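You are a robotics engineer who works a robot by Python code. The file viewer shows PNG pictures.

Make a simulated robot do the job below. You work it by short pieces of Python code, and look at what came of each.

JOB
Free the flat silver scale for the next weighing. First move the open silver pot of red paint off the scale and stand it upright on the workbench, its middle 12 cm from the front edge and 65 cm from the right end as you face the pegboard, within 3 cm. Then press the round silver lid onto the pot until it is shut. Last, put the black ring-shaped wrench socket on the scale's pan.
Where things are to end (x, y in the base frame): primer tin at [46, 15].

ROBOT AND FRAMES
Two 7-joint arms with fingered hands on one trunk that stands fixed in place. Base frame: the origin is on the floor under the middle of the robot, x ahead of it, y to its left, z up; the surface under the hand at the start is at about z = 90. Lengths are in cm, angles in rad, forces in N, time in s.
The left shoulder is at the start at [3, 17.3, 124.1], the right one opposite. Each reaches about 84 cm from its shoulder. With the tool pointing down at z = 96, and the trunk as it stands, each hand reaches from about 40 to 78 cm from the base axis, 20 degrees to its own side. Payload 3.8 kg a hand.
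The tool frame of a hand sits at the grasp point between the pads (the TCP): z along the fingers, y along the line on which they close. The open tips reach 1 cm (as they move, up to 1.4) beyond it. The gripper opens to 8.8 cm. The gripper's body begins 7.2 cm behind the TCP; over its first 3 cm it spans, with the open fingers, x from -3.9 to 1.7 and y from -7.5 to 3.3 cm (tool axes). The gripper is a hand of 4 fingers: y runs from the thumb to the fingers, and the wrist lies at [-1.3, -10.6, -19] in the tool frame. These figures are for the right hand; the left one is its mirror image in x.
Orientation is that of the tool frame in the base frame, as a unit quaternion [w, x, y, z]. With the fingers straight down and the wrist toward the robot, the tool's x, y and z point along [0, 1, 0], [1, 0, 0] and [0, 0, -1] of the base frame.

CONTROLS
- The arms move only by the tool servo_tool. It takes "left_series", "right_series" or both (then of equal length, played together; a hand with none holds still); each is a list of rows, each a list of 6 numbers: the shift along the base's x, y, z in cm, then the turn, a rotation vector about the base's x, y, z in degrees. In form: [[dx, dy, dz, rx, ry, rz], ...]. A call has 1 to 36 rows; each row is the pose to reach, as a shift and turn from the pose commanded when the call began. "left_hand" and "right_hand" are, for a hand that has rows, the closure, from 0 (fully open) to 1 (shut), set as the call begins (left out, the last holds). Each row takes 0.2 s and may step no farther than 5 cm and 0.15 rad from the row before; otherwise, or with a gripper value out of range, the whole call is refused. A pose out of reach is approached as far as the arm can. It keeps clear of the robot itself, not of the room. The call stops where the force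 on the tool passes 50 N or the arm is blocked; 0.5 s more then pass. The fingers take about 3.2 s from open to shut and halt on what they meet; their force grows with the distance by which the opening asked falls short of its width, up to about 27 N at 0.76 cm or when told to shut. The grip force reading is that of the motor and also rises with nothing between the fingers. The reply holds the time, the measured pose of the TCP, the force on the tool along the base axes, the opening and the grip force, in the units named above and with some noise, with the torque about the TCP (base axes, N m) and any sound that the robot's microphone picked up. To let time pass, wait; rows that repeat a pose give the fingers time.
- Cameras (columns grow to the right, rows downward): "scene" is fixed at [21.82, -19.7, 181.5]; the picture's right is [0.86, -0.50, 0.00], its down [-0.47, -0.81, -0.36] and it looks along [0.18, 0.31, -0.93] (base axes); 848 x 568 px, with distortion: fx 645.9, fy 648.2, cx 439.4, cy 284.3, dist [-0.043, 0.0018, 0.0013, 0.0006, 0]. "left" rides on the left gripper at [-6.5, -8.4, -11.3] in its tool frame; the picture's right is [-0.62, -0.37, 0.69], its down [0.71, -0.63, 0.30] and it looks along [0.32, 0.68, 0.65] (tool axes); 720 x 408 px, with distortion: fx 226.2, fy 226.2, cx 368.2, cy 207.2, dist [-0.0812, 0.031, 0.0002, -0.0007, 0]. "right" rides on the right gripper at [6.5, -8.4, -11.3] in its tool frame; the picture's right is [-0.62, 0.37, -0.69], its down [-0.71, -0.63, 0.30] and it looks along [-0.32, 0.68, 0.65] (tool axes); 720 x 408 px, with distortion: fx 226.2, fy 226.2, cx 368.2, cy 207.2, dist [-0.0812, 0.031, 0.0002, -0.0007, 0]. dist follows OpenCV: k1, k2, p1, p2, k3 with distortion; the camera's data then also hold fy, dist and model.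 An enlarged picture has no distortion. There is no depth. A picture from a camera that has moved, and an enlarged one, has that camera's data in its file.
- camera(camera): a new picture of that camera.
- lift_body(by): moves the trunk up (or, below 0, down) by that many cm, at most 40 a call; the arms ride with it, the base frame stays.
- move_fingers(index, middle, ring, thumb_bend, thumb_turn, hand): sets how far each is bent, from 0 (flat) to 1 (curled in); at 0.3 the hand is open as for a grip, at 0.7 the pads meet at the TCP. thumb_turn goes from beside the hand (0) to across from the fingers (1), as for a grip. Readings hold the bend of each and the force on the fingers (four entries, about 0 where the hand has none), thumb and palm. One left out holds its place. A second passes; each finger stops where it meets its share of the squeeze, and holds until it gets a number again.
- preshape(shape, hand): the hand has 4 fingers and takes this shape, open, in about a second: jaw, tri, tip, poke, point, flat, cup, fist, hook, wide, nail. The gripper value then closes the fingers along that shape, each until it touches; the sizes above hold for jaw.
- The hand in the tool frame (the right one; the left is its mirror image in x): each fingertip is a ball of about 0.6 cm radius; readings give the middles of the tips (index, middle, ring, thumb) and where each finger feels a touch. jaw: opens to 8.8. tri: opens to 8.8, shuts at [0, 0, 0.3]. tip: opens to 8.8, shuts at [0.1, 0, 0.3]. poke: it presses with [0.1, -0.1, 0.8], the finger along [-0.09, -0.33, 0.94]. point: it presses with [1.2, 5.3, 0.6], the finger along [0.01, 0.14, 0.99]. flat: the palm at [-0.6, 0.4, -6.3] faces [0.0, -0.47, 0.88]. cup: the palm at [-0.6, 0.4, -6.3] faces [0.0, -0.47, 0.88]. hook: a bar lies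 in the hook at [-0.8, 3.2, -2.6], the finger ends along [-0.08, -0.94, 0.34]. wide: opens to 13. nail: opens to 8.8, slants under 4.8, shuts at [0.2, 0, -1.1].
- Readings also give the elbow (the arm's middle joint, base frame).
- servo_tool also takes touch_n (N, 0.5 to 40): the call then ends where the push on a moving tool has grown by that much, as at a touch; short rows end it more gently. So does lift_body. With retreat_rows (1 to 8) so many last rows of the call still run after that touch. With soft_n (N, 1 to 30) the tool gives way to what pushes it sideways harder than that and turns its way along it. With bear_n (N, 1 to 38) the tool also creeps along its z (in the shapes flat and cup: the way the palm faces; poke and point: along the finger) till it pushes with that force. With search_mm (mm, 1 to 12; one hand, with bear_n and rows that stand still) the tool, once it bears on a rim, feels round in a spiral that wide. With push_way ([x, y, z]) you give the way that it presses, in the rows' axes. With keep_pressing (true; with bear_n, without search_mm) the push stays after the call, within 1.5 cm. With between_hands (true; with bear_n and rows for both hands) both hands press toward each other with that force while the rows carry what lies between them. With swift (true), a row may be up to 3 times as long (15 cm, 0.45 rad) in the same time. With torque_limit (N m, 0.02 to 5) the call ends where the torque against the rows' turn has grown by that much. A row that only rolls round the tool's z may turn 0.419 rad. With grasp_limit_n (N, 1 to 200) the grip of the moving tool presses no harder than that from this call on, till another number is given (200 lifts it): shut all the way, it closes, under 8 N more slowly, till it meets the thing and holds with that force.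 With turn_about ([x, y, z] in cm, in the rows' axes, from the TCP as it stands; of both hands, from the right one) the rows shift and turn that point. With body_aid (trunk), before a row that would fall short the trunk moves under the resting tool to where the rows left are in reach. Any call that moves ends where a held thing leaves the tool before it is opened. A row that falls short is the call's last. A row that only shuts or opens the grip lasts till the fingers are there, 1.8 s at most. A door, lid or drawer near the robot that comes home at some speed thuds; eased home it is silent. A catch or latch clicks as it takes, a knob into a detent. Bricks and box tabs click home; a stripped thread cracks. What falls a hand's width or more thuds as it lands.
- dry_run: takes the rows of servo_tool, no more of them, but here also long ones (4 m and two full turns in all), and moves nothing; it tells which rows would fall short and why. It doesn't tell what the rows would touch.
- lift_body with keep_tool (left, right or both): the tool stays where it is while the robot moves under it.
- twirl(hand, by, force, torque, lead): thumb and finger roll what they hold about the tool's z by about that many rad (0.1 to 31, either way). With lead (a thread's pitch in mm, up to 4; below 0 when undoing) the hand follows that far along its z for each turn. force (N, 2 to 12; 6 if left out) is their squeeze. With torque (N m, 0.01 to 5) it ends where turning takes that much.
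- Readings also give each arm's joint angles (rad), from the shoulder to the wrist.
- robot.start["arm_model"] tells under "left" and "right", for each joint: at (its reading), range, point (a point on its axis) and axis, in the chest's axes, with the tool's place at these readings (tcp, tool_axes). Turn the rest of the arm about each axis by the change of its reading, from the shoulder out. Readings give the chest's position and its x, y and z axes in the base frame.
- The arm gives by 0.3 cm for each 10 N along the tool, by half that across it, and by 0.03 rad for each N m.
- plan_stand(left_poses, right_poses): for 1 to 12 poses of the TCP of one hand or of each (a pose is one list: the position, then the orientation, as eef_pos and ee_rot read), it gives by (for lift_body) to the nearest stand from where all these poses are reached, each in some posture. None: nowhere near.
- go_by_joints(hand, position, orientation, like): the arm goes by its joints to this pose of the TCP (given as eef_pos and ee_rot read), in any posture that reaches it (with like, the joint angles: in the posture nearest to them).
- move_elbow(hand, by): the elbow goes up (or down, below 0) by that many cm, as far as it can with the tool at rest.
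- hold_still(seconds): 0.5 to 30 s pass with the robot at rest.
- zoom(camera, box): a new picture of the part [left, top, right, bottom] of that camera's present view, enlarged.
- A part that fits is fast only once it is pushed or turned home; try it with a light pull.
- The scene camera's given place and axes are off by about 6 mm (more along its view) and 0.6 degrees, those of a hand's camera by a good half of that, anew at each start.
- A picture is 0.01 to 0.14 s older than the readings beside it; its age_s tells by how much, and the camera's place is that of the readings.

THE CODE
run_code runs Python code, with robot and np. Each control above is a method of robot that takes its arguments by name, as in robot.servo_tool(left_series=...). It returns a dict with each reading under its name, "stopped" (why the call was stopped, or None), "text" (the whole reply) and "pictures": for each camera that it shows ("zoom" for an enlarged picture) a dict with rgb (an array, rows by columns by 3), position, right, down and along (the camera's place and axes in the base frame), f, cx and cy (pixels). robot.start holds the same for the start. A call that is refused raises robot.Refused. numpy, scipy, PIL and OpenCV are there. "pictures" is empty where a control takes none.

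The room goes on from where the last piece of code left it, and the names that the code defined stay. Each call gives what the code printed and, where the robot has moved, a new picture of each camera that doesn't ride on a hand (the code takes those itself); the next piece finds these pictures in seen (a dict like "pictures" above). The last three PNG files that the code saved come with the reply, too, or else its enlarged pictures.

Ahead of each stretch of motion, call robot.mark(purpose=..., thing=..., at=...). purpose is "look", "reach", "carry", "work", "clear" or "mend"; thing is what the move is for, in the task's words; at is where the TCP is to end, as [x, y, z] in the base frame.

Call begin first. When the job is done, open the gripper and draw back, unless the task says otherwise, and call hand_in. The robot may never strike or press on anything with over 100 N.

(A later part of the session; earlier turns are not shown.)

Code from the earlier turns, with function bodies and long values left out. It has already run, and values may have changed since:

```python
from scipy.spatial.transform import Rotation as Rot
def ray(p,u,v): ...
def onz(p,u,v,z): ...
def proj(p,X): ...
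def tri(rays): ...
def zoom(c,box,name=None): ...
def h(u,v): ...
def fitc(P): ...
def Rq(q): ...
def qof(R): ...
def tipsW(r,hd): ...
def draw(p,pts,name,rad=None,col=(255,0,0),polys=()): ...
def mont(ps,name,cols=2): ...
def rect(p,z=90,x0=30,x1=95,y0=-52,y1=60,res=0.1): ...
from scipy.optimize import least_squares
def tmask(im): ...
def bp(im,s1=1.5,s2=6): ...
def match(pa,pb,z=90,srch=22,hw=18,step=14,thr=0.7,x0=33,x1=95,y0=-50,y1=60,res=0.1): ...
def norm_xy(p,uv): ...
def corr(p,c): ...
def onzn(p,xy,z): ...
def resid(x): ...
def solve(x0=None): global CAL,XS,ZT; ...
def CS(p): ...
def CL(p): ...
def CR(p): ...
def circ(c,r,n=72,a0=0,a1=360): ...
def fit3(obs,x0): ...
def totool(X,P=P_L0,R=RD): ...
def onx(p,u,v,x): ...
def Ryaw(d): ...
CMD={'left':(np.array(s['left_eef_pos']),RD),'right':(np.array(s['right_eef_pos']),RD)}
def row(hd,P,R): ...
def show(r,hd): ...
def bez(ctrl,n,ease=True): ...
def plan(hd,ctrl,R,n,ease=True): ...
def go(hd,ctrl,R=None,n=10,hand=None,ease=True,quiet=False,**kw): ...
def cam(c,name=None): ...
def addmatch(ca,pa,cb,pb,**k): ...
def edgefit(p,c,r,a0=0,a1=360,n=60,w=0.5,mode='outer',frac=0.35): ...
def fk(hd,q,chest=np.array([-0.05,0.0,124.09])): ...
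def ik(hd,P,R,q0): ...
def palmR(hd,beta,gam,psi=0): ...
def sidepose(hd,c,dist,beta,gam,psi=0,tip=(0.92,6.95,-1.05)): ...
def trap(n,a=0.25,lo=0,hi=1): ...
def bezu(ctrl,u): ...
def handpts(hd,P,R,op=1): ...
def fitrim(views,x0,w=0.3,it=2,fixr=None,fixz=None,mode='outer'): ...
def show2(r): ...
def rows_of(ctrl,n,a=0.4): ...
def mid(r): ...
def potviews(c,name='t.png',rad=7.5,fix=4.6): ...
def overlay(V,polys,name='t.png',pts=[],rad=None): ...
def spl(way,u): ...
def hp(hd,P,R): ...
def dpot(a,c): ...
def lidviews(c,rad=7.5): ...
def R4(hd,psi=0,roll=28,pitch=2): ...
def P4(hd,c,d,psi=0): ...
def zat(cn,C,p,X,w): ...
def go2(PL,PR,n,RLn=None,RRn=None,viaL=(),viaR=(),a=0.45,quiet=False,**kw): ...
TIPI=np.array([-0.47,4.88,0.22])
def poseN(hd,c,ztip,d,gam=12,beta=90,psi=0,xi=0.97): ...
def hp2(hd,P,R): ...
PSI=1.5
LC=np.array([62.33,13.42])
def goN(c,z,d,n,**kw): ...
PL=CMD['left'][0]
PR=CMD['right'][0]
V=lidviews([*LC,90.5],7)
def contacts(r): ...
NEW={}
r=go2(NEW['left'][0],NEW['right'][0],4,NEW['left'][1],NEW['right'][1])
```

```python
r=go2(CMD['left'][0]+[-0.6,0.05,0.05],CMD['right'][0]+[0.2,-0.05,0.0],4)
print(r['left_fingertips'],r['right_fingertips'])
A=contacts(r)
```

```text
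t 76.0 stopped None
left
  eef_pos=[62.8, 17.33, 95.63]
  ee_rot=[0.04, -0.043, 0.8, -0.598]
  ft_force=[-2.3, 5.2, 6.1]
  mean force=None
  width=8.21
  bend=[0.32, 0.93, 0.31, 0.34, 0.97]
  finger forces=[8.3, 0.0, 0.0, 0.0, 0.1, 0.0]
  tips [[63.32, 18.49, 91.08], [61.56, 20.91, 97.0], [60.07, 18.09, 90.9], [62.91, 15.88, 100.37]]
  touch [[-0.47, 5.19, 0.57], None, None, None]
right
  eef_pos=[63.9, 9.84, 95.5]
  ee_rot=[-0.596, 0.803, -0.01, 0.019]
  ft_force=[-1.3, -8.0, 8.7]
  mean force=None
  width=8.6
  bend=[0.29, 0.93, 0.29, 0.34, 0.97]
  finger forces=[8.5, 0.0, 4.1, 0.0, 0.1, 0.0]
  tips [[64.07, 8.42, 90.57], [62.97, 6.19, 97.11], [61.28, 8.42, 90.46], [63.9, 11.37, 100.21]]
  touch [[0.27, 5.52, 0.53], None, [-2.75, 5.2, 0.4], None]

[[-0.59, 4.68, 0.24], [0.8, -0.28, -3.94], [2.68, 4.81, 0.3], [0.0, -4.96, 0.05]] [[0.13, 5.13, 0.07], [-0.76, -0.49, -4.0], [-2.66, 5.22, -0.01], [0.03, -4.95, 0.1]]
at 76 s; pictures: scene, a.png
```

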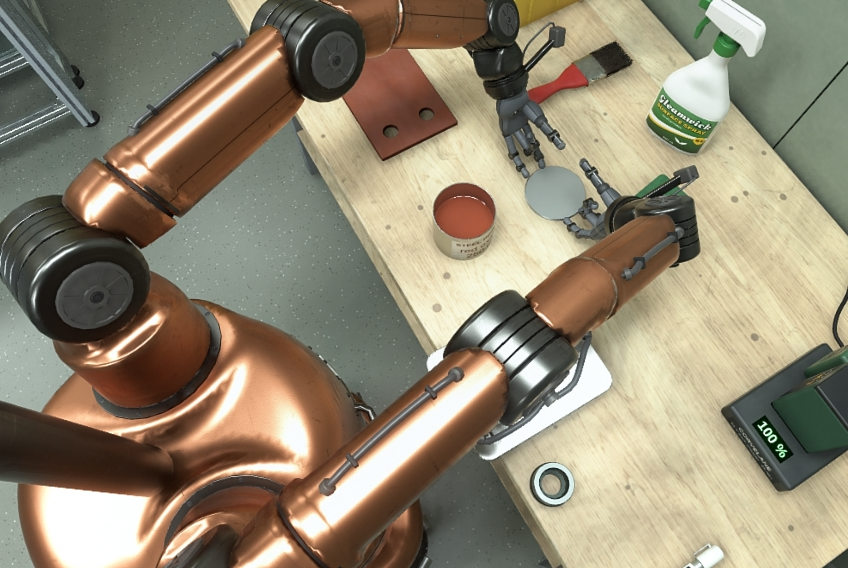

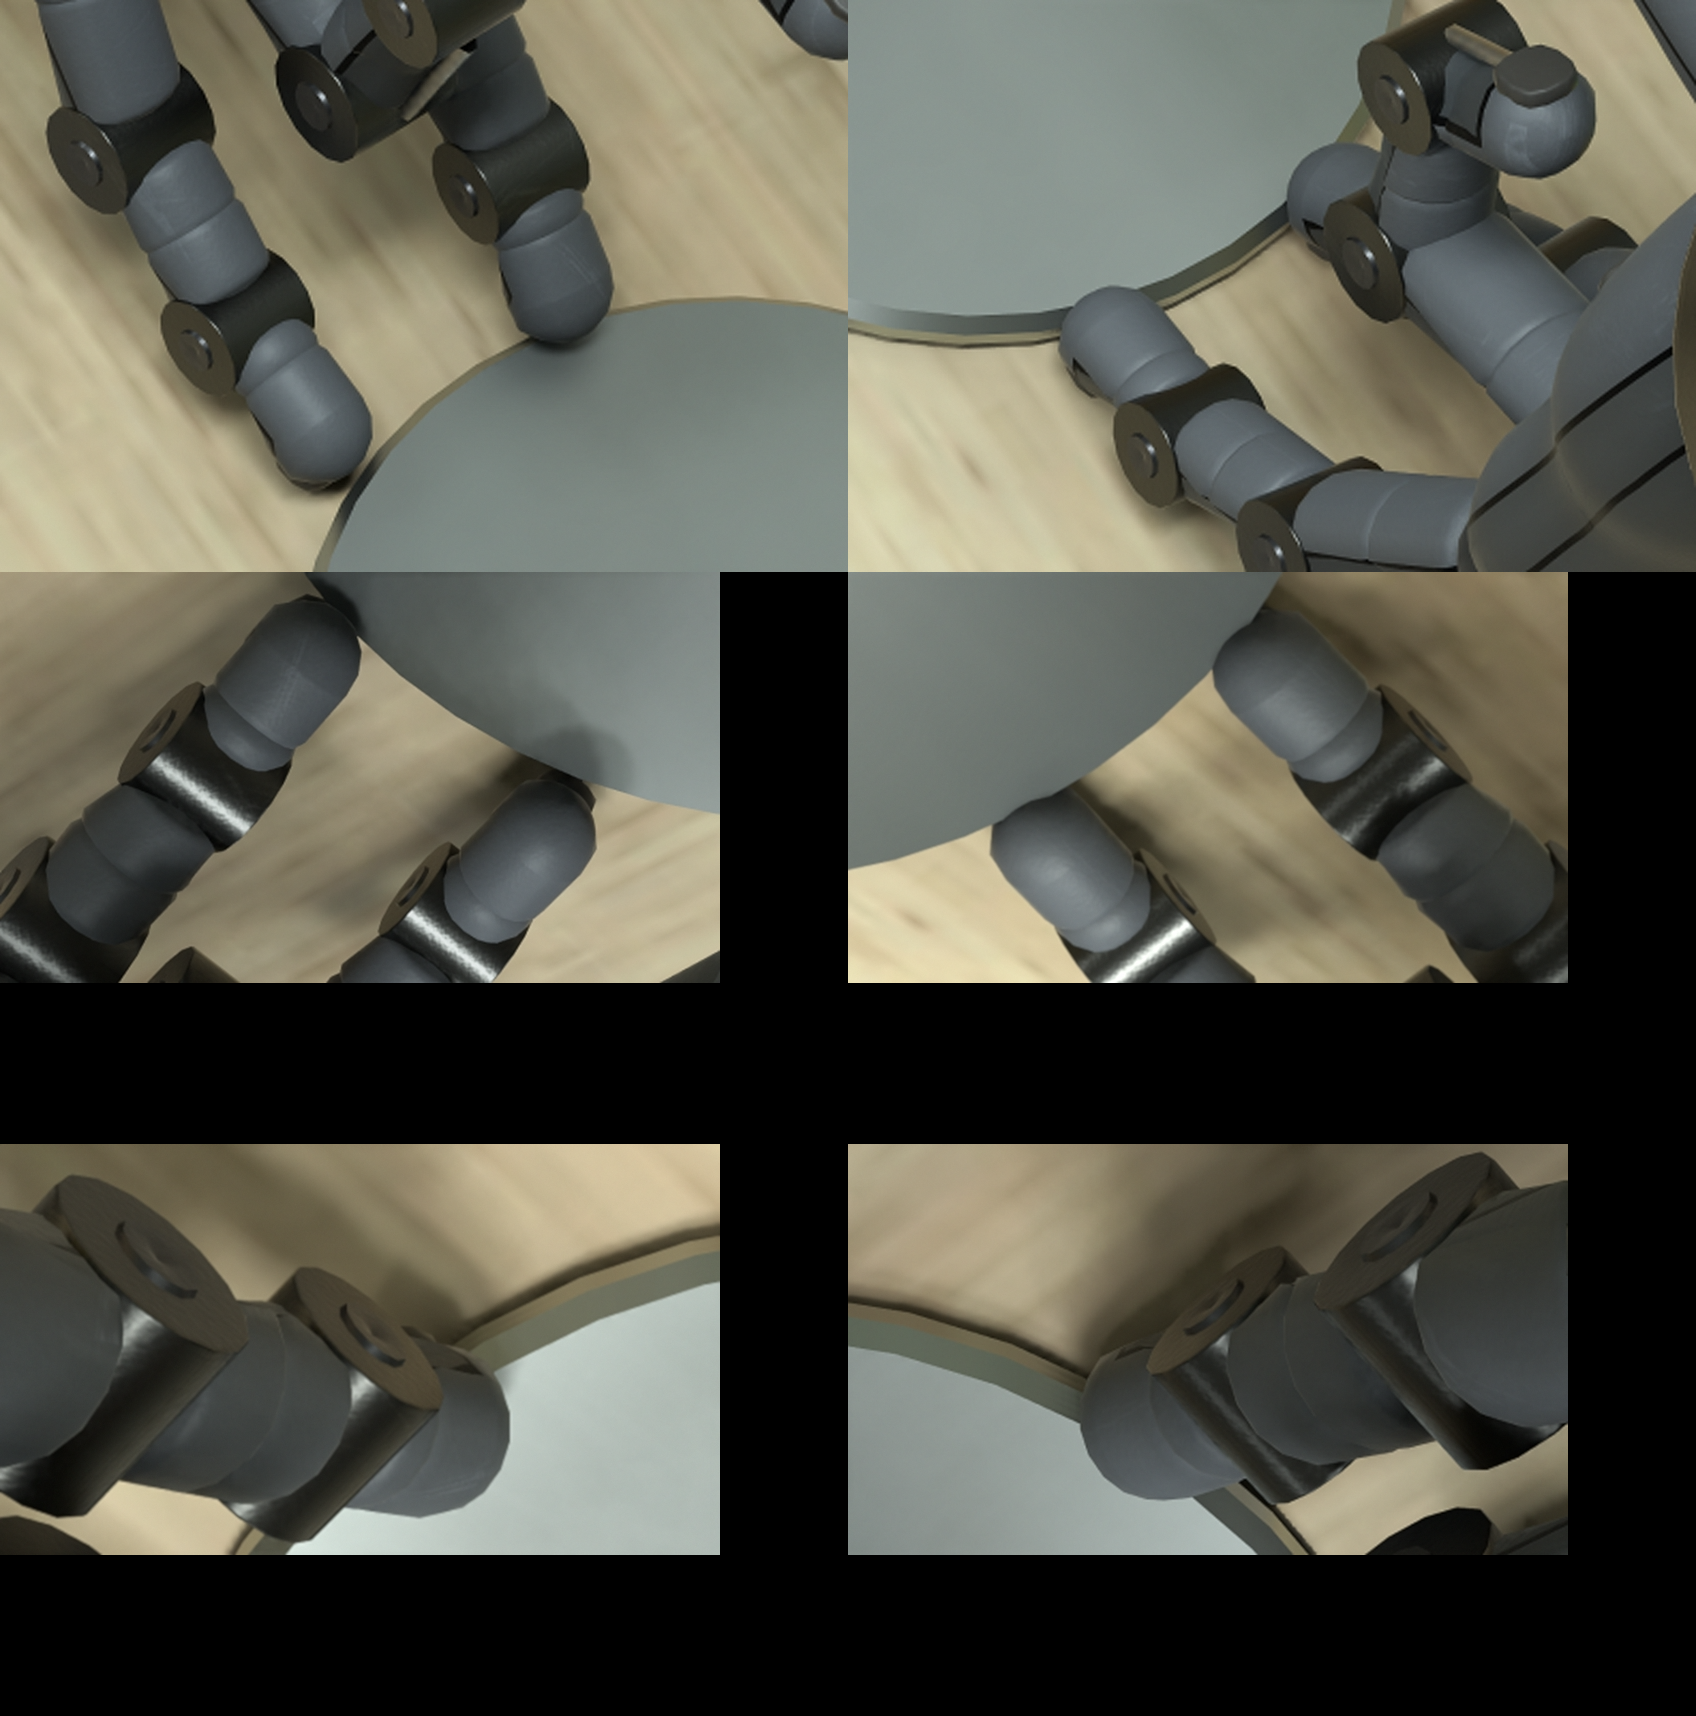

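```python
def lidfit(V,c,z=90.42,w=0.3):
    out=[]
    for v in V:
        ee=edgefit(v,[*c[:2],z],4.8,0,360,90,w,'max');A=onzn(v,norm_xy(v,ee),z)
        out.append(least_squares(lambda y:np.linalg.norm(A[:,:2]-y[:2],axis=1)-y[2],[*c[:2],4.8],loss='cauchy',f_scale=0.05).x)
    return np.array(out)
V=lidviews([62.4,13.4,90.5],7);F=lidfit(V,[62.4,13.4]);print(F)
TN={'left':np.array([[-0.5,4.86,0.26],[2.35,5.03,0.01]]),'right':np.array([[0.5,4.9,0.23],[-2.29,4.98,0.0]])}
def seat(hd,c,rad,z):
    R=CMD[hd][1];t=R.apply(TN[hd]);d=(t[0]-t[1])[:2];L=np.linalg.norm(d);nrm=np.array([-d[1],d[0]])/L*(1 if hd=='left' else -1)
    return np.r_[np.array(c[:2])+nrm*np.sqrt(rad**2-L*L/4),z]-t.mean(0),nrm
LC=F[:,:2].mean(0);print(LC,seat('left',LC,5.7,90.8),seat('right',LC,5.7,90.8),CMD['left'][0],CMD['right'][0])
robot.mark(purpose='mend',thing='round silver lid',at=[float(a) for a in seat('left',LC,5.25,90.55)[0]])
PL,PR=seat('left',LC,5.7,90.8)[0],seat('right',LC,5.7,90.8)[0]
r=go2(PL,PR,4,viaR=[np.r_[PR[:2],CMD['right'][0][2]]])
V=lidviews([*LC,90.5],7);F=lidfit(V,LC);print(F);overlay(V,[circ([*F[:,:2].mean(0),90.42],4.8)],pts=np.r_[tipsW(r,'left')[[0,2]],tipsW(r,'right')[[0,2]]],rad=0.52)
```

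```text
[[62.29 13.33  4.91]
 [62.39 13.35  4.75]
 [62.4  13.55  4.75]]
[62.36 13.41] (array([63.26, 17.81, 95.6 ]), array([-0.02,  1.  ])) (array([63.5 ,  9.11, 95.6 ]), array([ 0.05, -1.  ])) [62.83 16.84 95.4 ] [63.78 10.37 95.06]
t 77.3 stopped None
left
  eef_pos=[63.3, 17.79, 95.57]
  ee_rot=[0.04, -0.044, 0.796, -0.603]
  ft_force=[-0.7, 0.0, 0.6]
  mean force=None
  width=8.37
  bend=[0.32, 0.93, 0.3, 0.34, 0.97]
  finger forces=[0.1, 0.0, 0.1, 0.0, 0.1, 0.0]
  tips [[64.0, 19.01, 90.91], [62.05, 21.39, 96.9], [60.75, 18.82, 90.78], [63.41, 16.41, 100.33]]
right
  eef_pos=[63.46, 9.0, 95.72]
  ee_rot=[-0.601, 0.799, -0.014, 0.017]
  ft_force=[-1.2, -0.3, 0.3]
  mean force=None
  width=8.22
  bend=[0.32, 0.93, 0.28, 0.34, 0.97]
  finger forces=[0.0, 0.0, 0.0, 0.0, 0.1, 0.0]
  tips [[63.92, 7.96, 91.12], [62.53, 5.33, 97.29], [61.22, 7.6, 90.64], [63.5, 10.47, 100.45]]

[[62.56 13.38  4.89]
 [62.55 13.32  4.78]
 [62.64 13.56  4.76]]
at 77 s; pictures: scene, t.png
```

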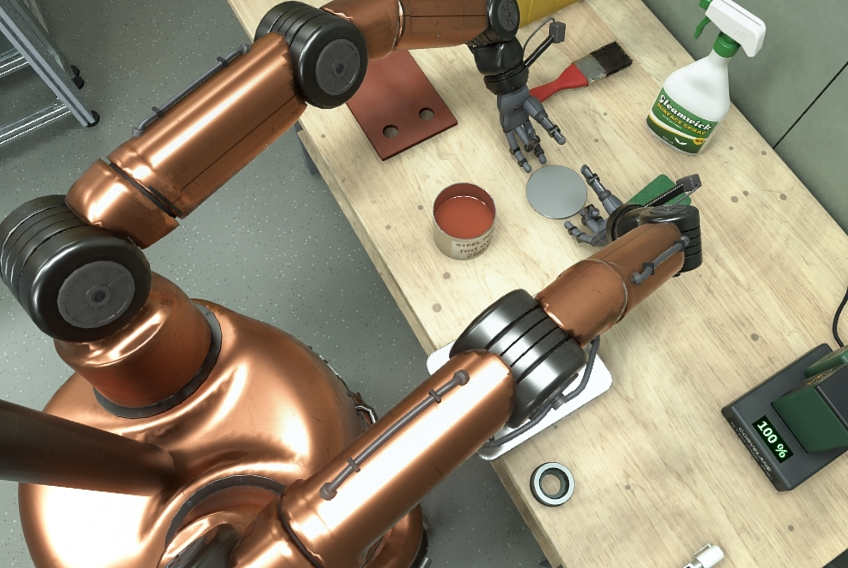

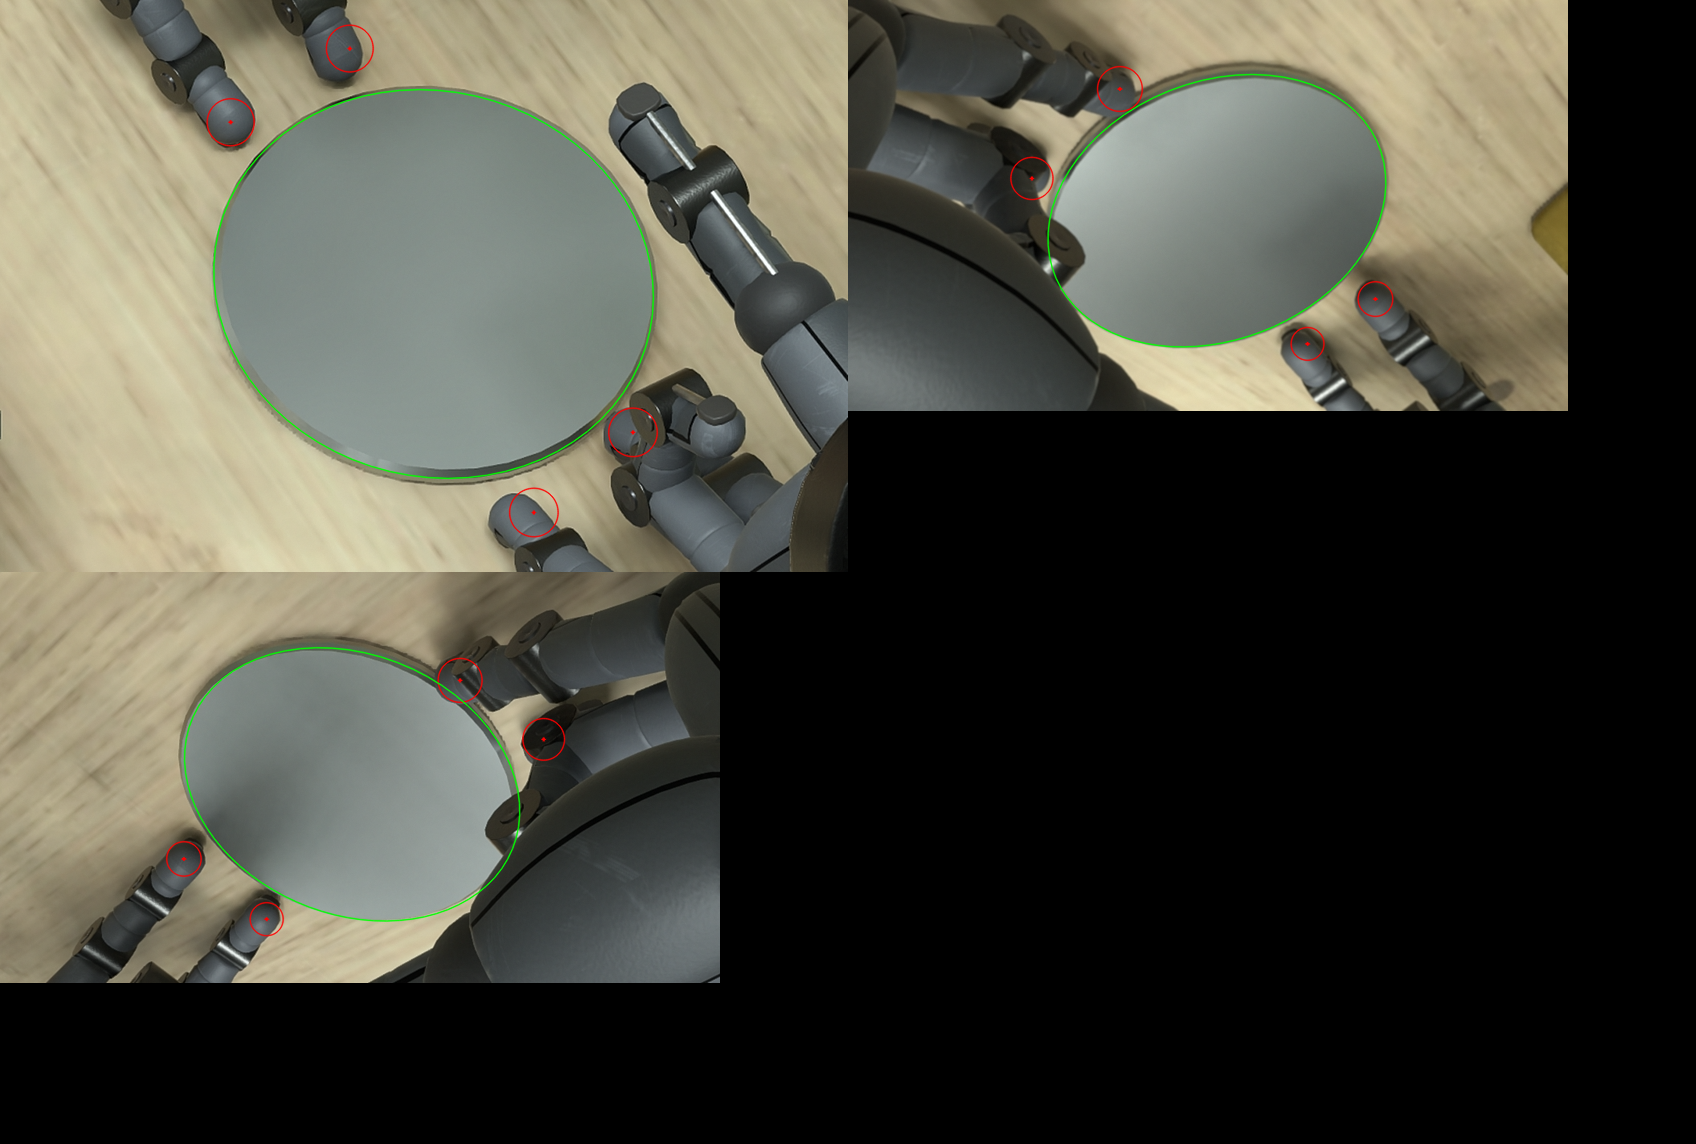

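```python
B={'Li':tri([ray(V[0],335,57),ray(V[2],186,857-572),ray(V[1],1118-848,97)]),'Lr':tri([ray(V[0],229,120),ray(V[2],262,915-572)]),
'Ri':tri([ray(V[0],628,437),ray(V[1],1373-848,300),ray(V[2],458,686-572)]),'Rr':tri([ray(V[0],513,518),ray(V[1],1299-848,348)])}
for k,(X,e) in B.items(): print(k,X,np.round(e,2))
ee=np.array([(420,86),(222,270),(654,290),(450,469)],float)
far=edgefit(V[0],[*F[0,:2],90.35],4.82,-50,125,40,0.25,'outer');A_=onzn(V[0],norm_xy(V[0],far),90.35);c0,r0,e0=fitc(A_);print(c0,r0,e0)
for k,uv in dict(Li=(335,57),Lr=(229,120),Ri=(628,437),Rr=(513,518)).items():
    z={'Li':90.82,'Lr':90.72,'Ri':90.97,'Rr':90.87}[k];X=onz(V[0],*uv,z);d=X[:2]-c0
    print(k,X,np.linalg.norm(d).round(2),np.degrees(np.arctan2(d[1],d[0])).round(1))
```

```text
Li [63.81 18.97 90.83] [0.17 0.16 0.12]
Lr [60.84 18.97 90.61] [0.03 0.03]
Ri [63.83  7.99 91.13] [0.09 0.03 0.09]
Rr [60.85  7.67 90.61] [0.08 0.08]
[62.66 13.44] 4.873850006309874 0.024006696277084134
Li [63.64 19.02 90.82] 5.67 80.0
Lr [60.78 18.9  90.72] 5.77 109.0
Ri [63.84  7.96 90.97] 5.61 -77.9
Rr [60.66  7.63 90.87] 6.15 -108.9
at 77 s; pictures: none, as the robot has not moved
```

```python
PL,PR=CMD['left'][0],CMD['right'][0]
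robot.mark(purpose='reach',thing='round silver lid',at=[float(a) for a in PL+[0.28,-0.5,-0.3]])
r=go2(PL+[0.28,-0.6,-0.5],PR+[0.38,0.6,-0.55],7,viaL=[PL+[0.28,0,-0.3],PL+[0.28,0,-0.55],PL+[0.28,-0.1,-0.5]],viaR=[PR+[0.38,0,-0.3],PR+[0.38,0,-0.6],PR+[0.38,0.1,-0.55]])
A=contacts(r)
```

```text
t 79.2 stopped None
left
  eef_pos=[63.68, 17.38, 95.48]
  ee_rot=[0.041, -0.042, 0.798, -0.6]
  ft_force=[2.1, 2.6, 7.9]
  mean force=None
  width=8.39
  bend=[0.3, 0.93, 0.3, 0.34, 0.97]
  finger forces=[0.3, 0.0, 8.1, 0.0, 0.1, 0.0]
  tips [[64.1, 18.68, 90.72], [62.43, 20.97, 96.83], [61.17, 18.54, 90.57], [63.77, 15.96, 100.23]]
  touch [None, None, [2.25, 5.51, 0.32], None]
right
  eef_pos=[63.97, 9.5, 95.24]
  ee_rot=[-0.599, 0.8, -0.013, 0.017]
  ft_force=[-1.1, -1.3, 5.5]
  mean force=None
  width=8.35
  bend=[0.31, 0.93, 0.31, 0.34, 0.97]
  finger forces=[5.3, 0.1, 0.2, 0.0, 0.0, 0.0]
  tips [[64.49, 8.41, 90.55], [63.04, 5.83, 96.83], [61.66, 8.32, 90.49], [64.01, 10.99, 99.96]]
  touch [[0.21, 5.38, 0.54], None, None, None]
at 79 s; pictures: scene, a.png
```

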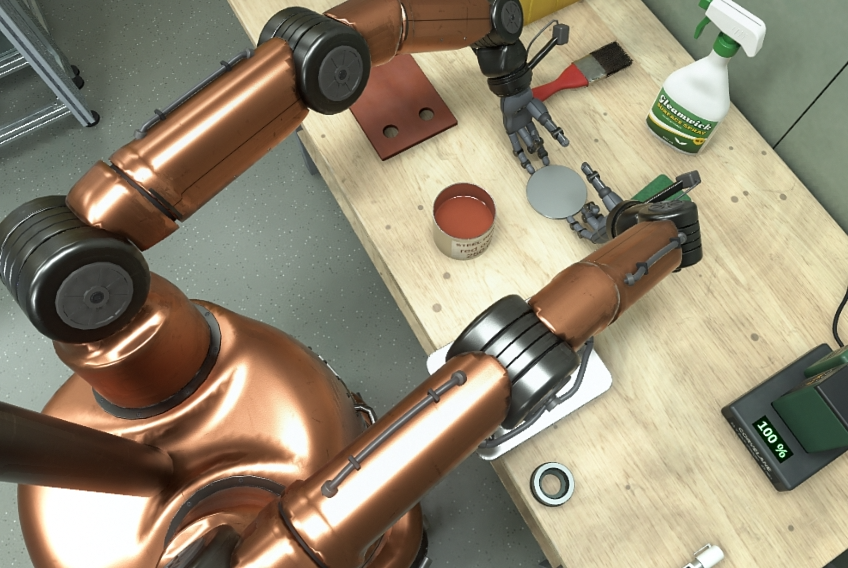

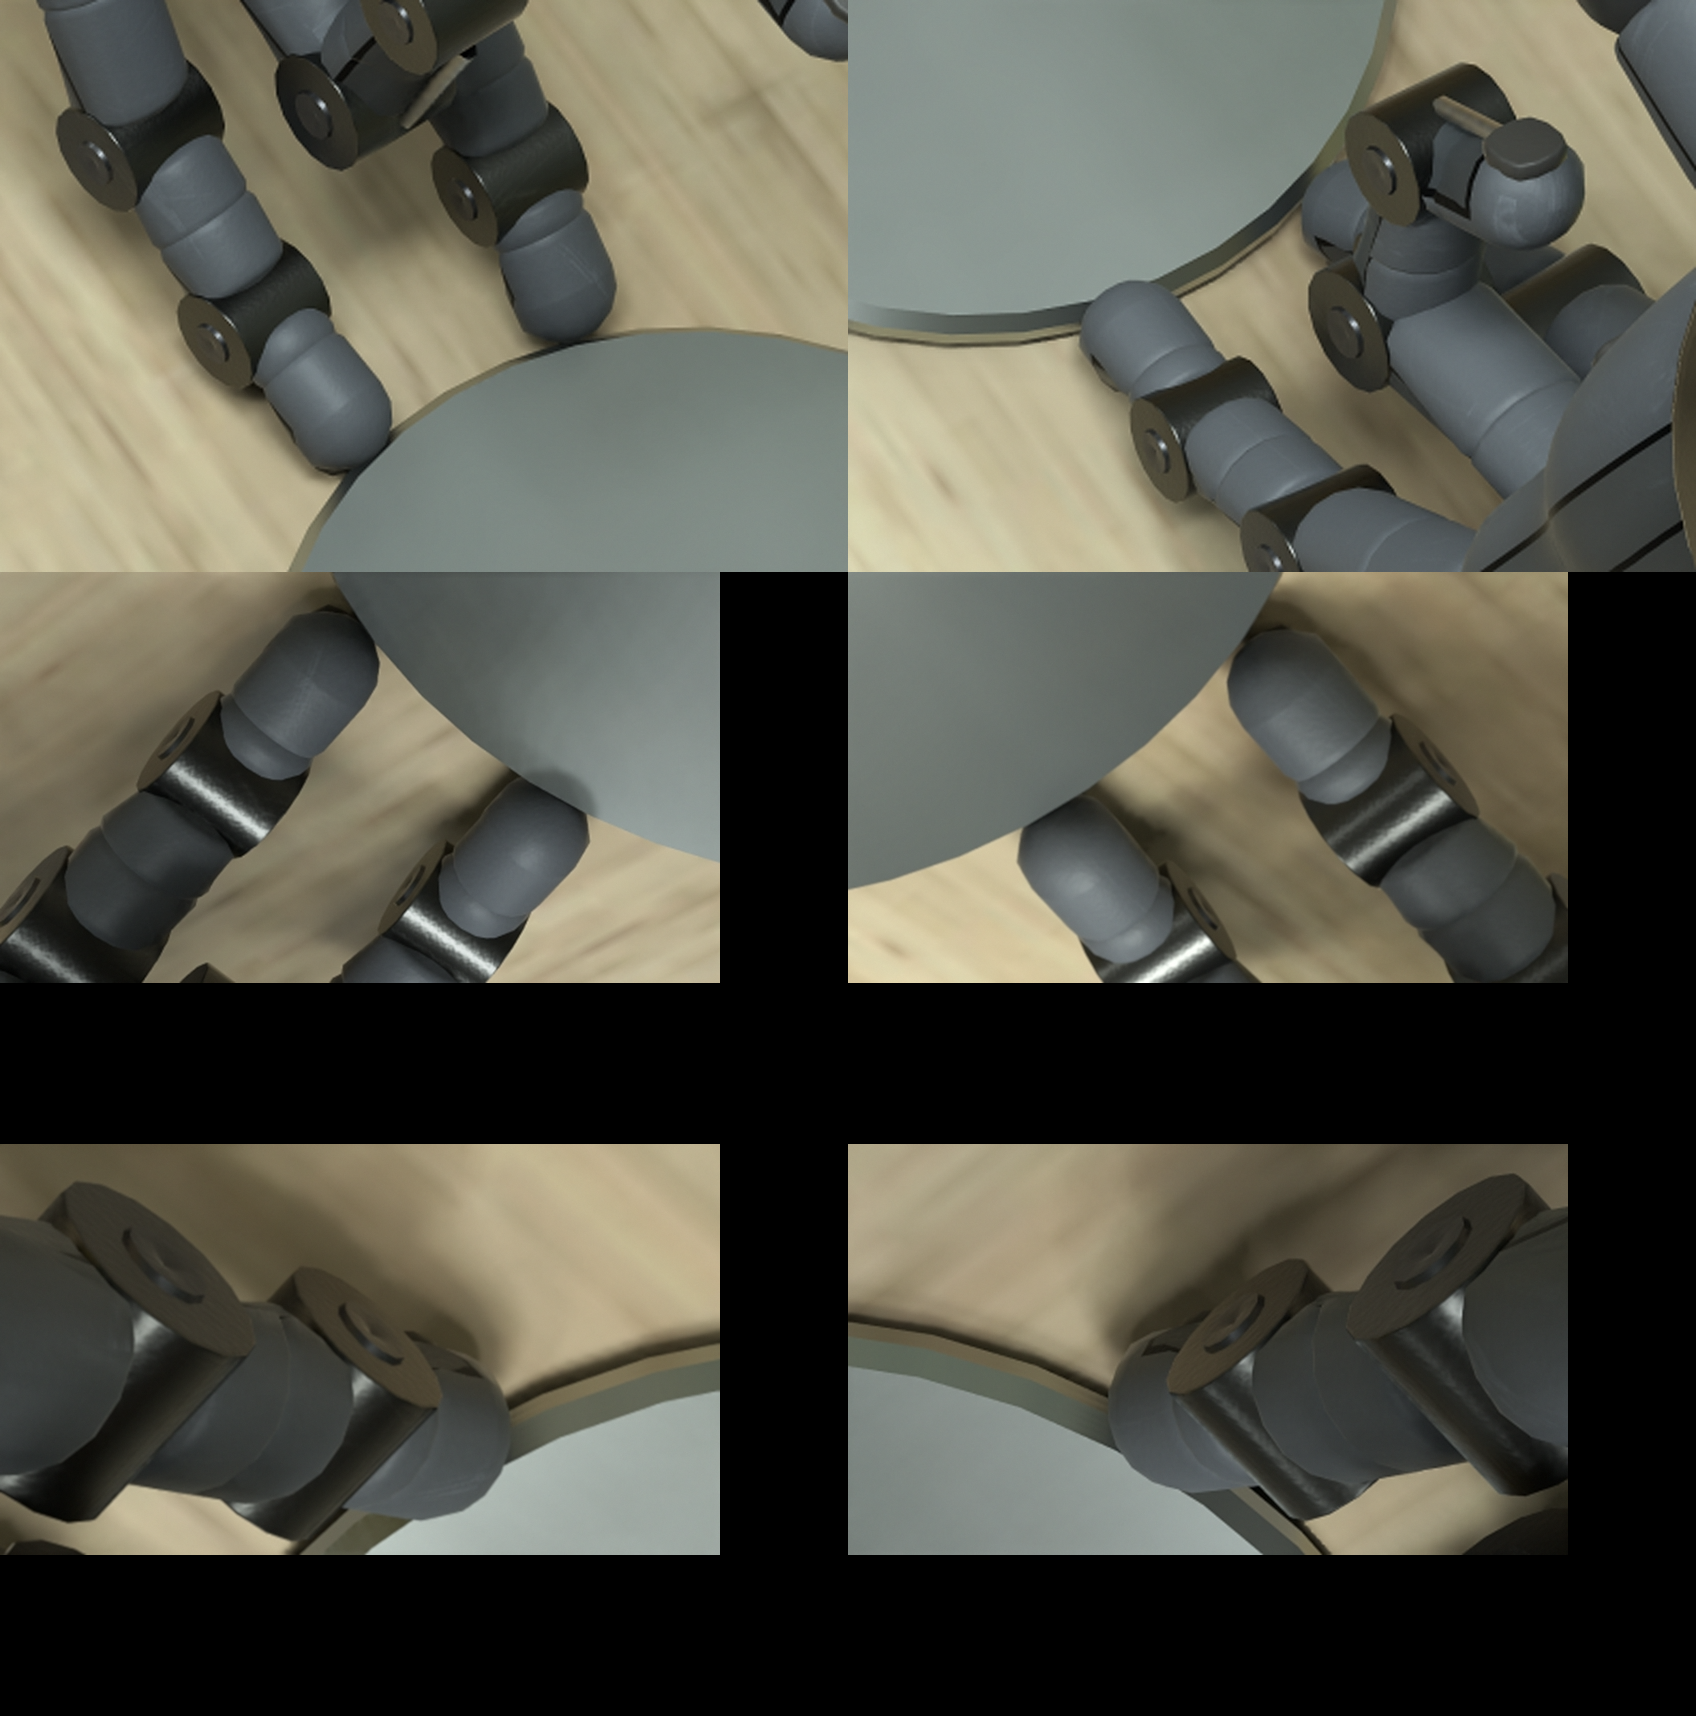

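```python
def brief(r):
    print('t',r['time_s'],r['stopped'])
    for hd in('left','right'):
        f=r[hd+'_finger forces'];t=r.get(hd+'_touch') or [None]*4
        print(' ',hd,r[hd+'_eef_pos'],'F',r[hd+'_ft_force'],'mean',r.get(hd+'_mean force'),'idx/ring',f[0],f[2],'tips',r[hd+'_fingertips'][0],r[hd+'_fingertips'][2],'z',tipsW(r,hd)[[0,2],2],'touch',t[0],t[2])
brief(r)
for k in range(2):
    r=robot.hold_still(seconds=0.5);brief(r)
```

```text
t 79.2 None
  left [63.68, 17.38, 95.48] F [2.1, 2.6, 7.9] mean None idx/ring 0.3 8.1 tips [-0.5, 4.92, 0.13] [2.43, 5.08, -0.04] z [90.72 90.57] touch None [2.25, 5.51, 0.32]
  right [63.97, 9.5, 95.24] F [-1.1, -1.3, 5.5] mean None idx/ring 5.3 0.2 tips [0.51, 4.81, 0.3] [-2.31, 4.89, 0.11] z [90.55 90.49] touch [0.21, 5.38, 0.54] None
t 79.7 None
  left [63.56, 17.29, 95.36] F [0.1, 0.9, 8.1] mean [1.5, 1.13, 7.34] idx/ring 0.6 7.7 tips [-0.54, 4.86, 0.24] [2.43, 5.08, -0.04] z [90.63 90.45] touch [-0.29, 5.0, 0.7] [2.31, 5.7, -0.05]
  right [63.78, 9.53, 95.33] F [-0.6, -1.7, 4.2] mean [-0.72, -1.27, 4.97] idx/ring 3.1 2.2 tips [0.57, 4.86, 0.28] [-2.25, 4.95, 0.06] z [90.59 90.53] touch [0.18, 5.47, 0.46] [-2.37, 5.4, 0.2]
t 80.2 None
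  left [63.52, 17.32, 95.5] F [-1.0, 1.7, 7.5] mean [-1.59, 1.13, 7.48] idx/ring 3.4 4.9 tips [-0.54, 4.86, 0.24] [2.17, 5.01, 0.08] z [90.77 90.64] touch [-0.19, 5.42, 0.59] [2.17, 5.46, 0.48]
  right [63.92, 9.45, 95.56] F [0.0, -1.0, 5.1] mean [0.13, -1.23, 5.88] idx/ring 3.8 2.7 tips [0.5, 4.98, 0.17] [-2.35, 5.08, 0.06] z [90.74 90.63] touch [0.26, 5.61, 0.52] [-2.35, 5.39, 0.43]
at 80 s; pictures: scene
```

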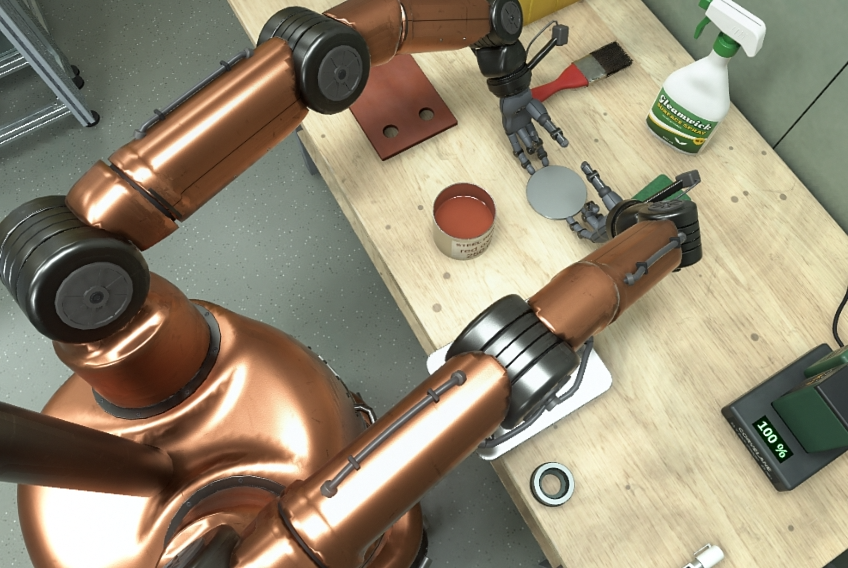

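```python
rl=[[0,0,0.22*min(1,(i+1)/7),0,0,0] for i in range(9)];rr=[[0,0,0.15*min(1,(i+1)/7),0,0,0] for i in range(9)]
r=robot.servo_tool(left_series=rl,right_series=rr,bear_n=3.5,between_hands=True,turn_about=mid(r));brief(r)
A=contacts(r)
```

```text
t 82.6 None
  left [63.53, 17.36, 95.45] F [0.4, 4.7, 1.8] mean [-0.1, 3.45, 5.07] idx/ring 0.7 5.7 tips [-1.17, 4.87, 0.28] [2.1, 4.91, 0.23] z [90.71 90.65] touch [-0.94, 5.38, 0.65] [2.13, 4.95, 0.55]
  right [63.88, 9.56, 95.41] F [0.4, -6.1, 4.7] mean [0.15, -3.57, 2.83] idx/ring 2.7 6.0 tips [0.63, 4.89, 0.29] [-2.54, 5.06, 0.15] z [90.65 90.49] touch [0.39, 5.52, 0.61] [-2.4, 5.1, 0.56]
at 83 s; pictures: scene, a.png
```

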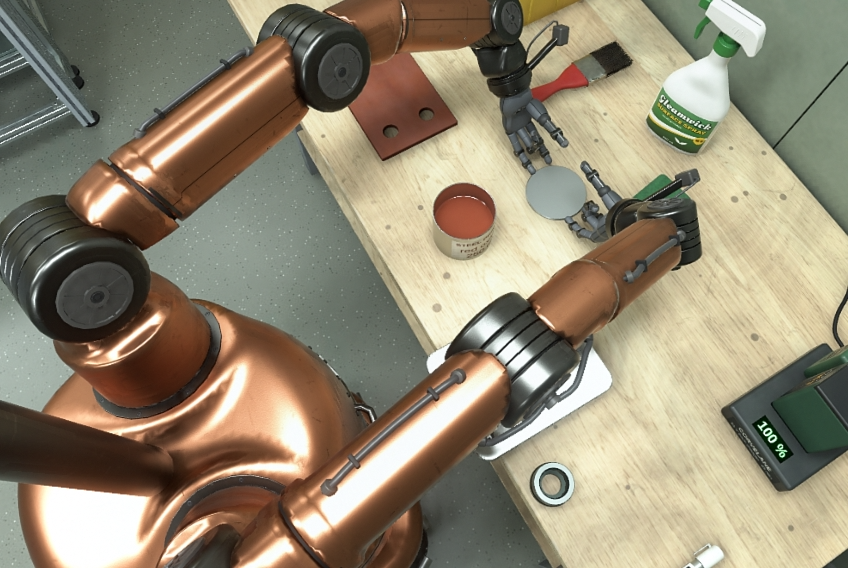

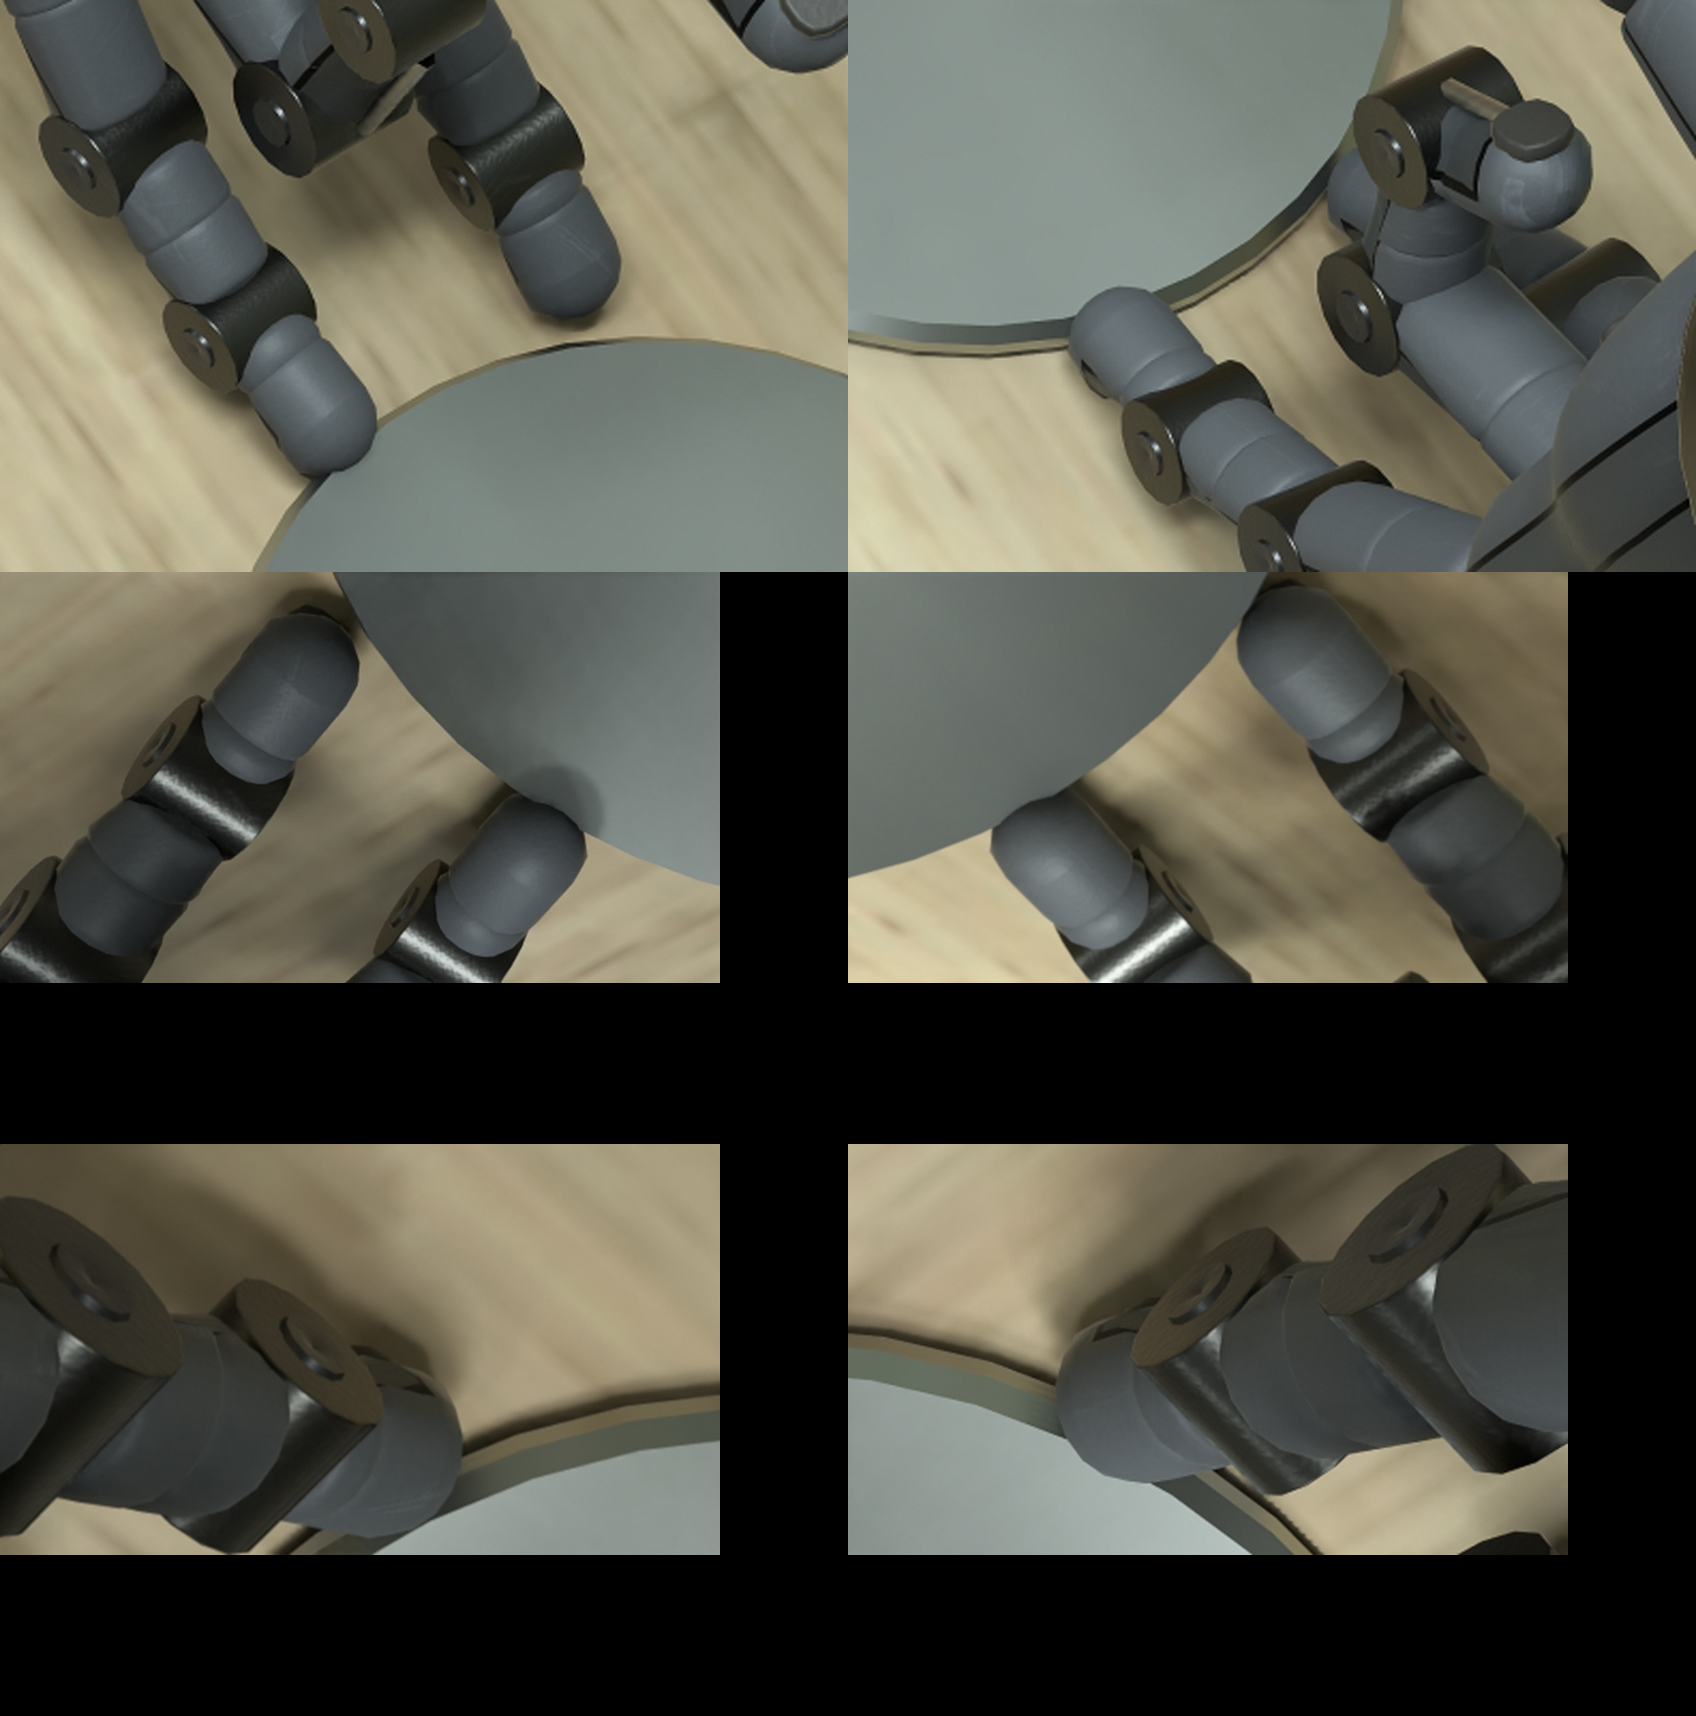

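```python
for k in range(6):
    r=robot.hold_still(seconds=0.5);brief(r)
A=contacts(r)
```

```text
t 83.3 None
  left [63.53, 17.12, 95.57] F [-0.3, 2.5, 5.6] mean [1.74, 2.05, 5.04] idx/ring 4.9 3.9 tips [-0.02, 4.93, 0.1] [2.6, 5.25, -0.18] z [90.81 90.53] touch [-0.02, 5.32, 0.46] [2.43, 5.68, -0.12]
  right [63.89, 9.69, 95.35] F [0.1, -3.4, 2.1] mean [-0.35, -2.56, 3.77] idx/ring 1.8 3.7 tips [0.22, 4.57, 0.25] [-1.91, 5.19, -0.08] z [90.9  90.38] touch [-0.09, 4.9, 0.71] [-1.91, 5.19, 0.18]
t 83.9 None
  left [63.61, 17.36, 95.37] F [0.6, 5.4, 4.4] mean [-2.12, 5.68, 3.72] idx/ring 3.3 4.7 tips [-1.06, 4.74, 0.37] [1.94, 4.87, 0.12] z [90.73 90.64] touch [-0.77, 5.52, 0.59] [1.97, 4.93, 0.49]
  right [63.91, 9.6, 95.44] F [0.7, -5.6, 2.7] mean [0.66, -5.86, 1.36] idx/ring 0.0 6.3 tips [0.77, 4.1, 0.5] [-2.7, 4.95, 0.13] z [91.38 90.62] touch None [-2.47, 5.26, 0.46]
t 84.5 None
  left [63.52, 17.19, 95.63] F [0.0, 3.1, 5.1] mean [2.16, 3.04, 5.97] idx/ring 5.2 4.2 tips [0.0, 4.95, 0.13] [2.83, 5.21, -0.12] z [90.84 90.61] touch [-0.1, 5.47, 0.48] [2.78, 5.49, 0.03]
  right [63.87, 9.7, 95.38] F [-0.4, -3.4, 2.2] mean [-0.22, -2.33, 3.79] idx/ring 0.4 4.8 tips [0.61, 4.94, 0.23] [-2.01, 5.17, -0.12] z [90.58 90.44] touch [0.23, 5.47, 0.5] [-1.85, 5.24, 0.34]
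t 85.1 None
  left [63.39, 17.27, 95.26] F [0.1, 4.3, 0.8] mean [-1.18, 5.58, 2.44] idx/ring 0.0 5.4 tips [-1.1, 4.29, 0.39] [1.58, 4.9, 0.09] z [91.05 90.52] touch None [1.73, 5.02, 0.52]
  right [64.07, 9.59, 95.33] F [1.0, -5.2, 3.1] mean [0.66, -5.81, 2.22] idx/ring 1.3 5.1 tips [0.53, 4.81, 0.35] [-2.52, 4.99, 0.1] z [90.63 90.49] touch [0.17, 5.37, 0.62] [-2.31, 5.3, 0.51]
t 85.7 None
  left [63.55, 17.14, 95.45] F [0.8, 4.2, 3.6] mean [0.94, 2.63, 3.02] idx/ring 0.1 6.4 tips [-0.46, 4.78, 0.29] [2.89, 5.08, 0.03] z [90.78 90.52] touch None [2.8, 5.38, 0.23]
  right [63.86, 9.61, 95.58] F [-1.5, -2.5, 6.1] mean [-0.24, -2.89, 5.47] idx/ring 4.0 3.9 tips [0.58, 5.1, 0.09] [-2.21, 5.27, -0.17] z [90.67 90.54] touch [0.14, 5.74, 0.5] [-2.16, 5.38, 0.22]
t 86.3 None
  left [63.56, 17.33, 95.35] F [-0.2, 3.7, 4.8] mean [-1.52, 4.92, 3.39] idx/ring 3.9 5.5 tips [-0.5, 4.93, 0.29] [1.62, 5.0, -0.07] z [90.54 90.56] touch [-0.29, 5.2, 0.57] [1.72, 5.16, 0.35]
  right [64.03, 9.52, 95.25] F [-0.7, -4.8, 1.0] mean [0.44, -5.39, 2.49] idx/ring 0.5 4.4 tips [0.49, 4.62, 0.3] [-2.31, 4.8, 0.17] z [90.75 90.58] touch [0.28, 4.89, 0.85] [-2.12, 4.98, 0.64]
at 88 s; pictures: scene, a.png
```

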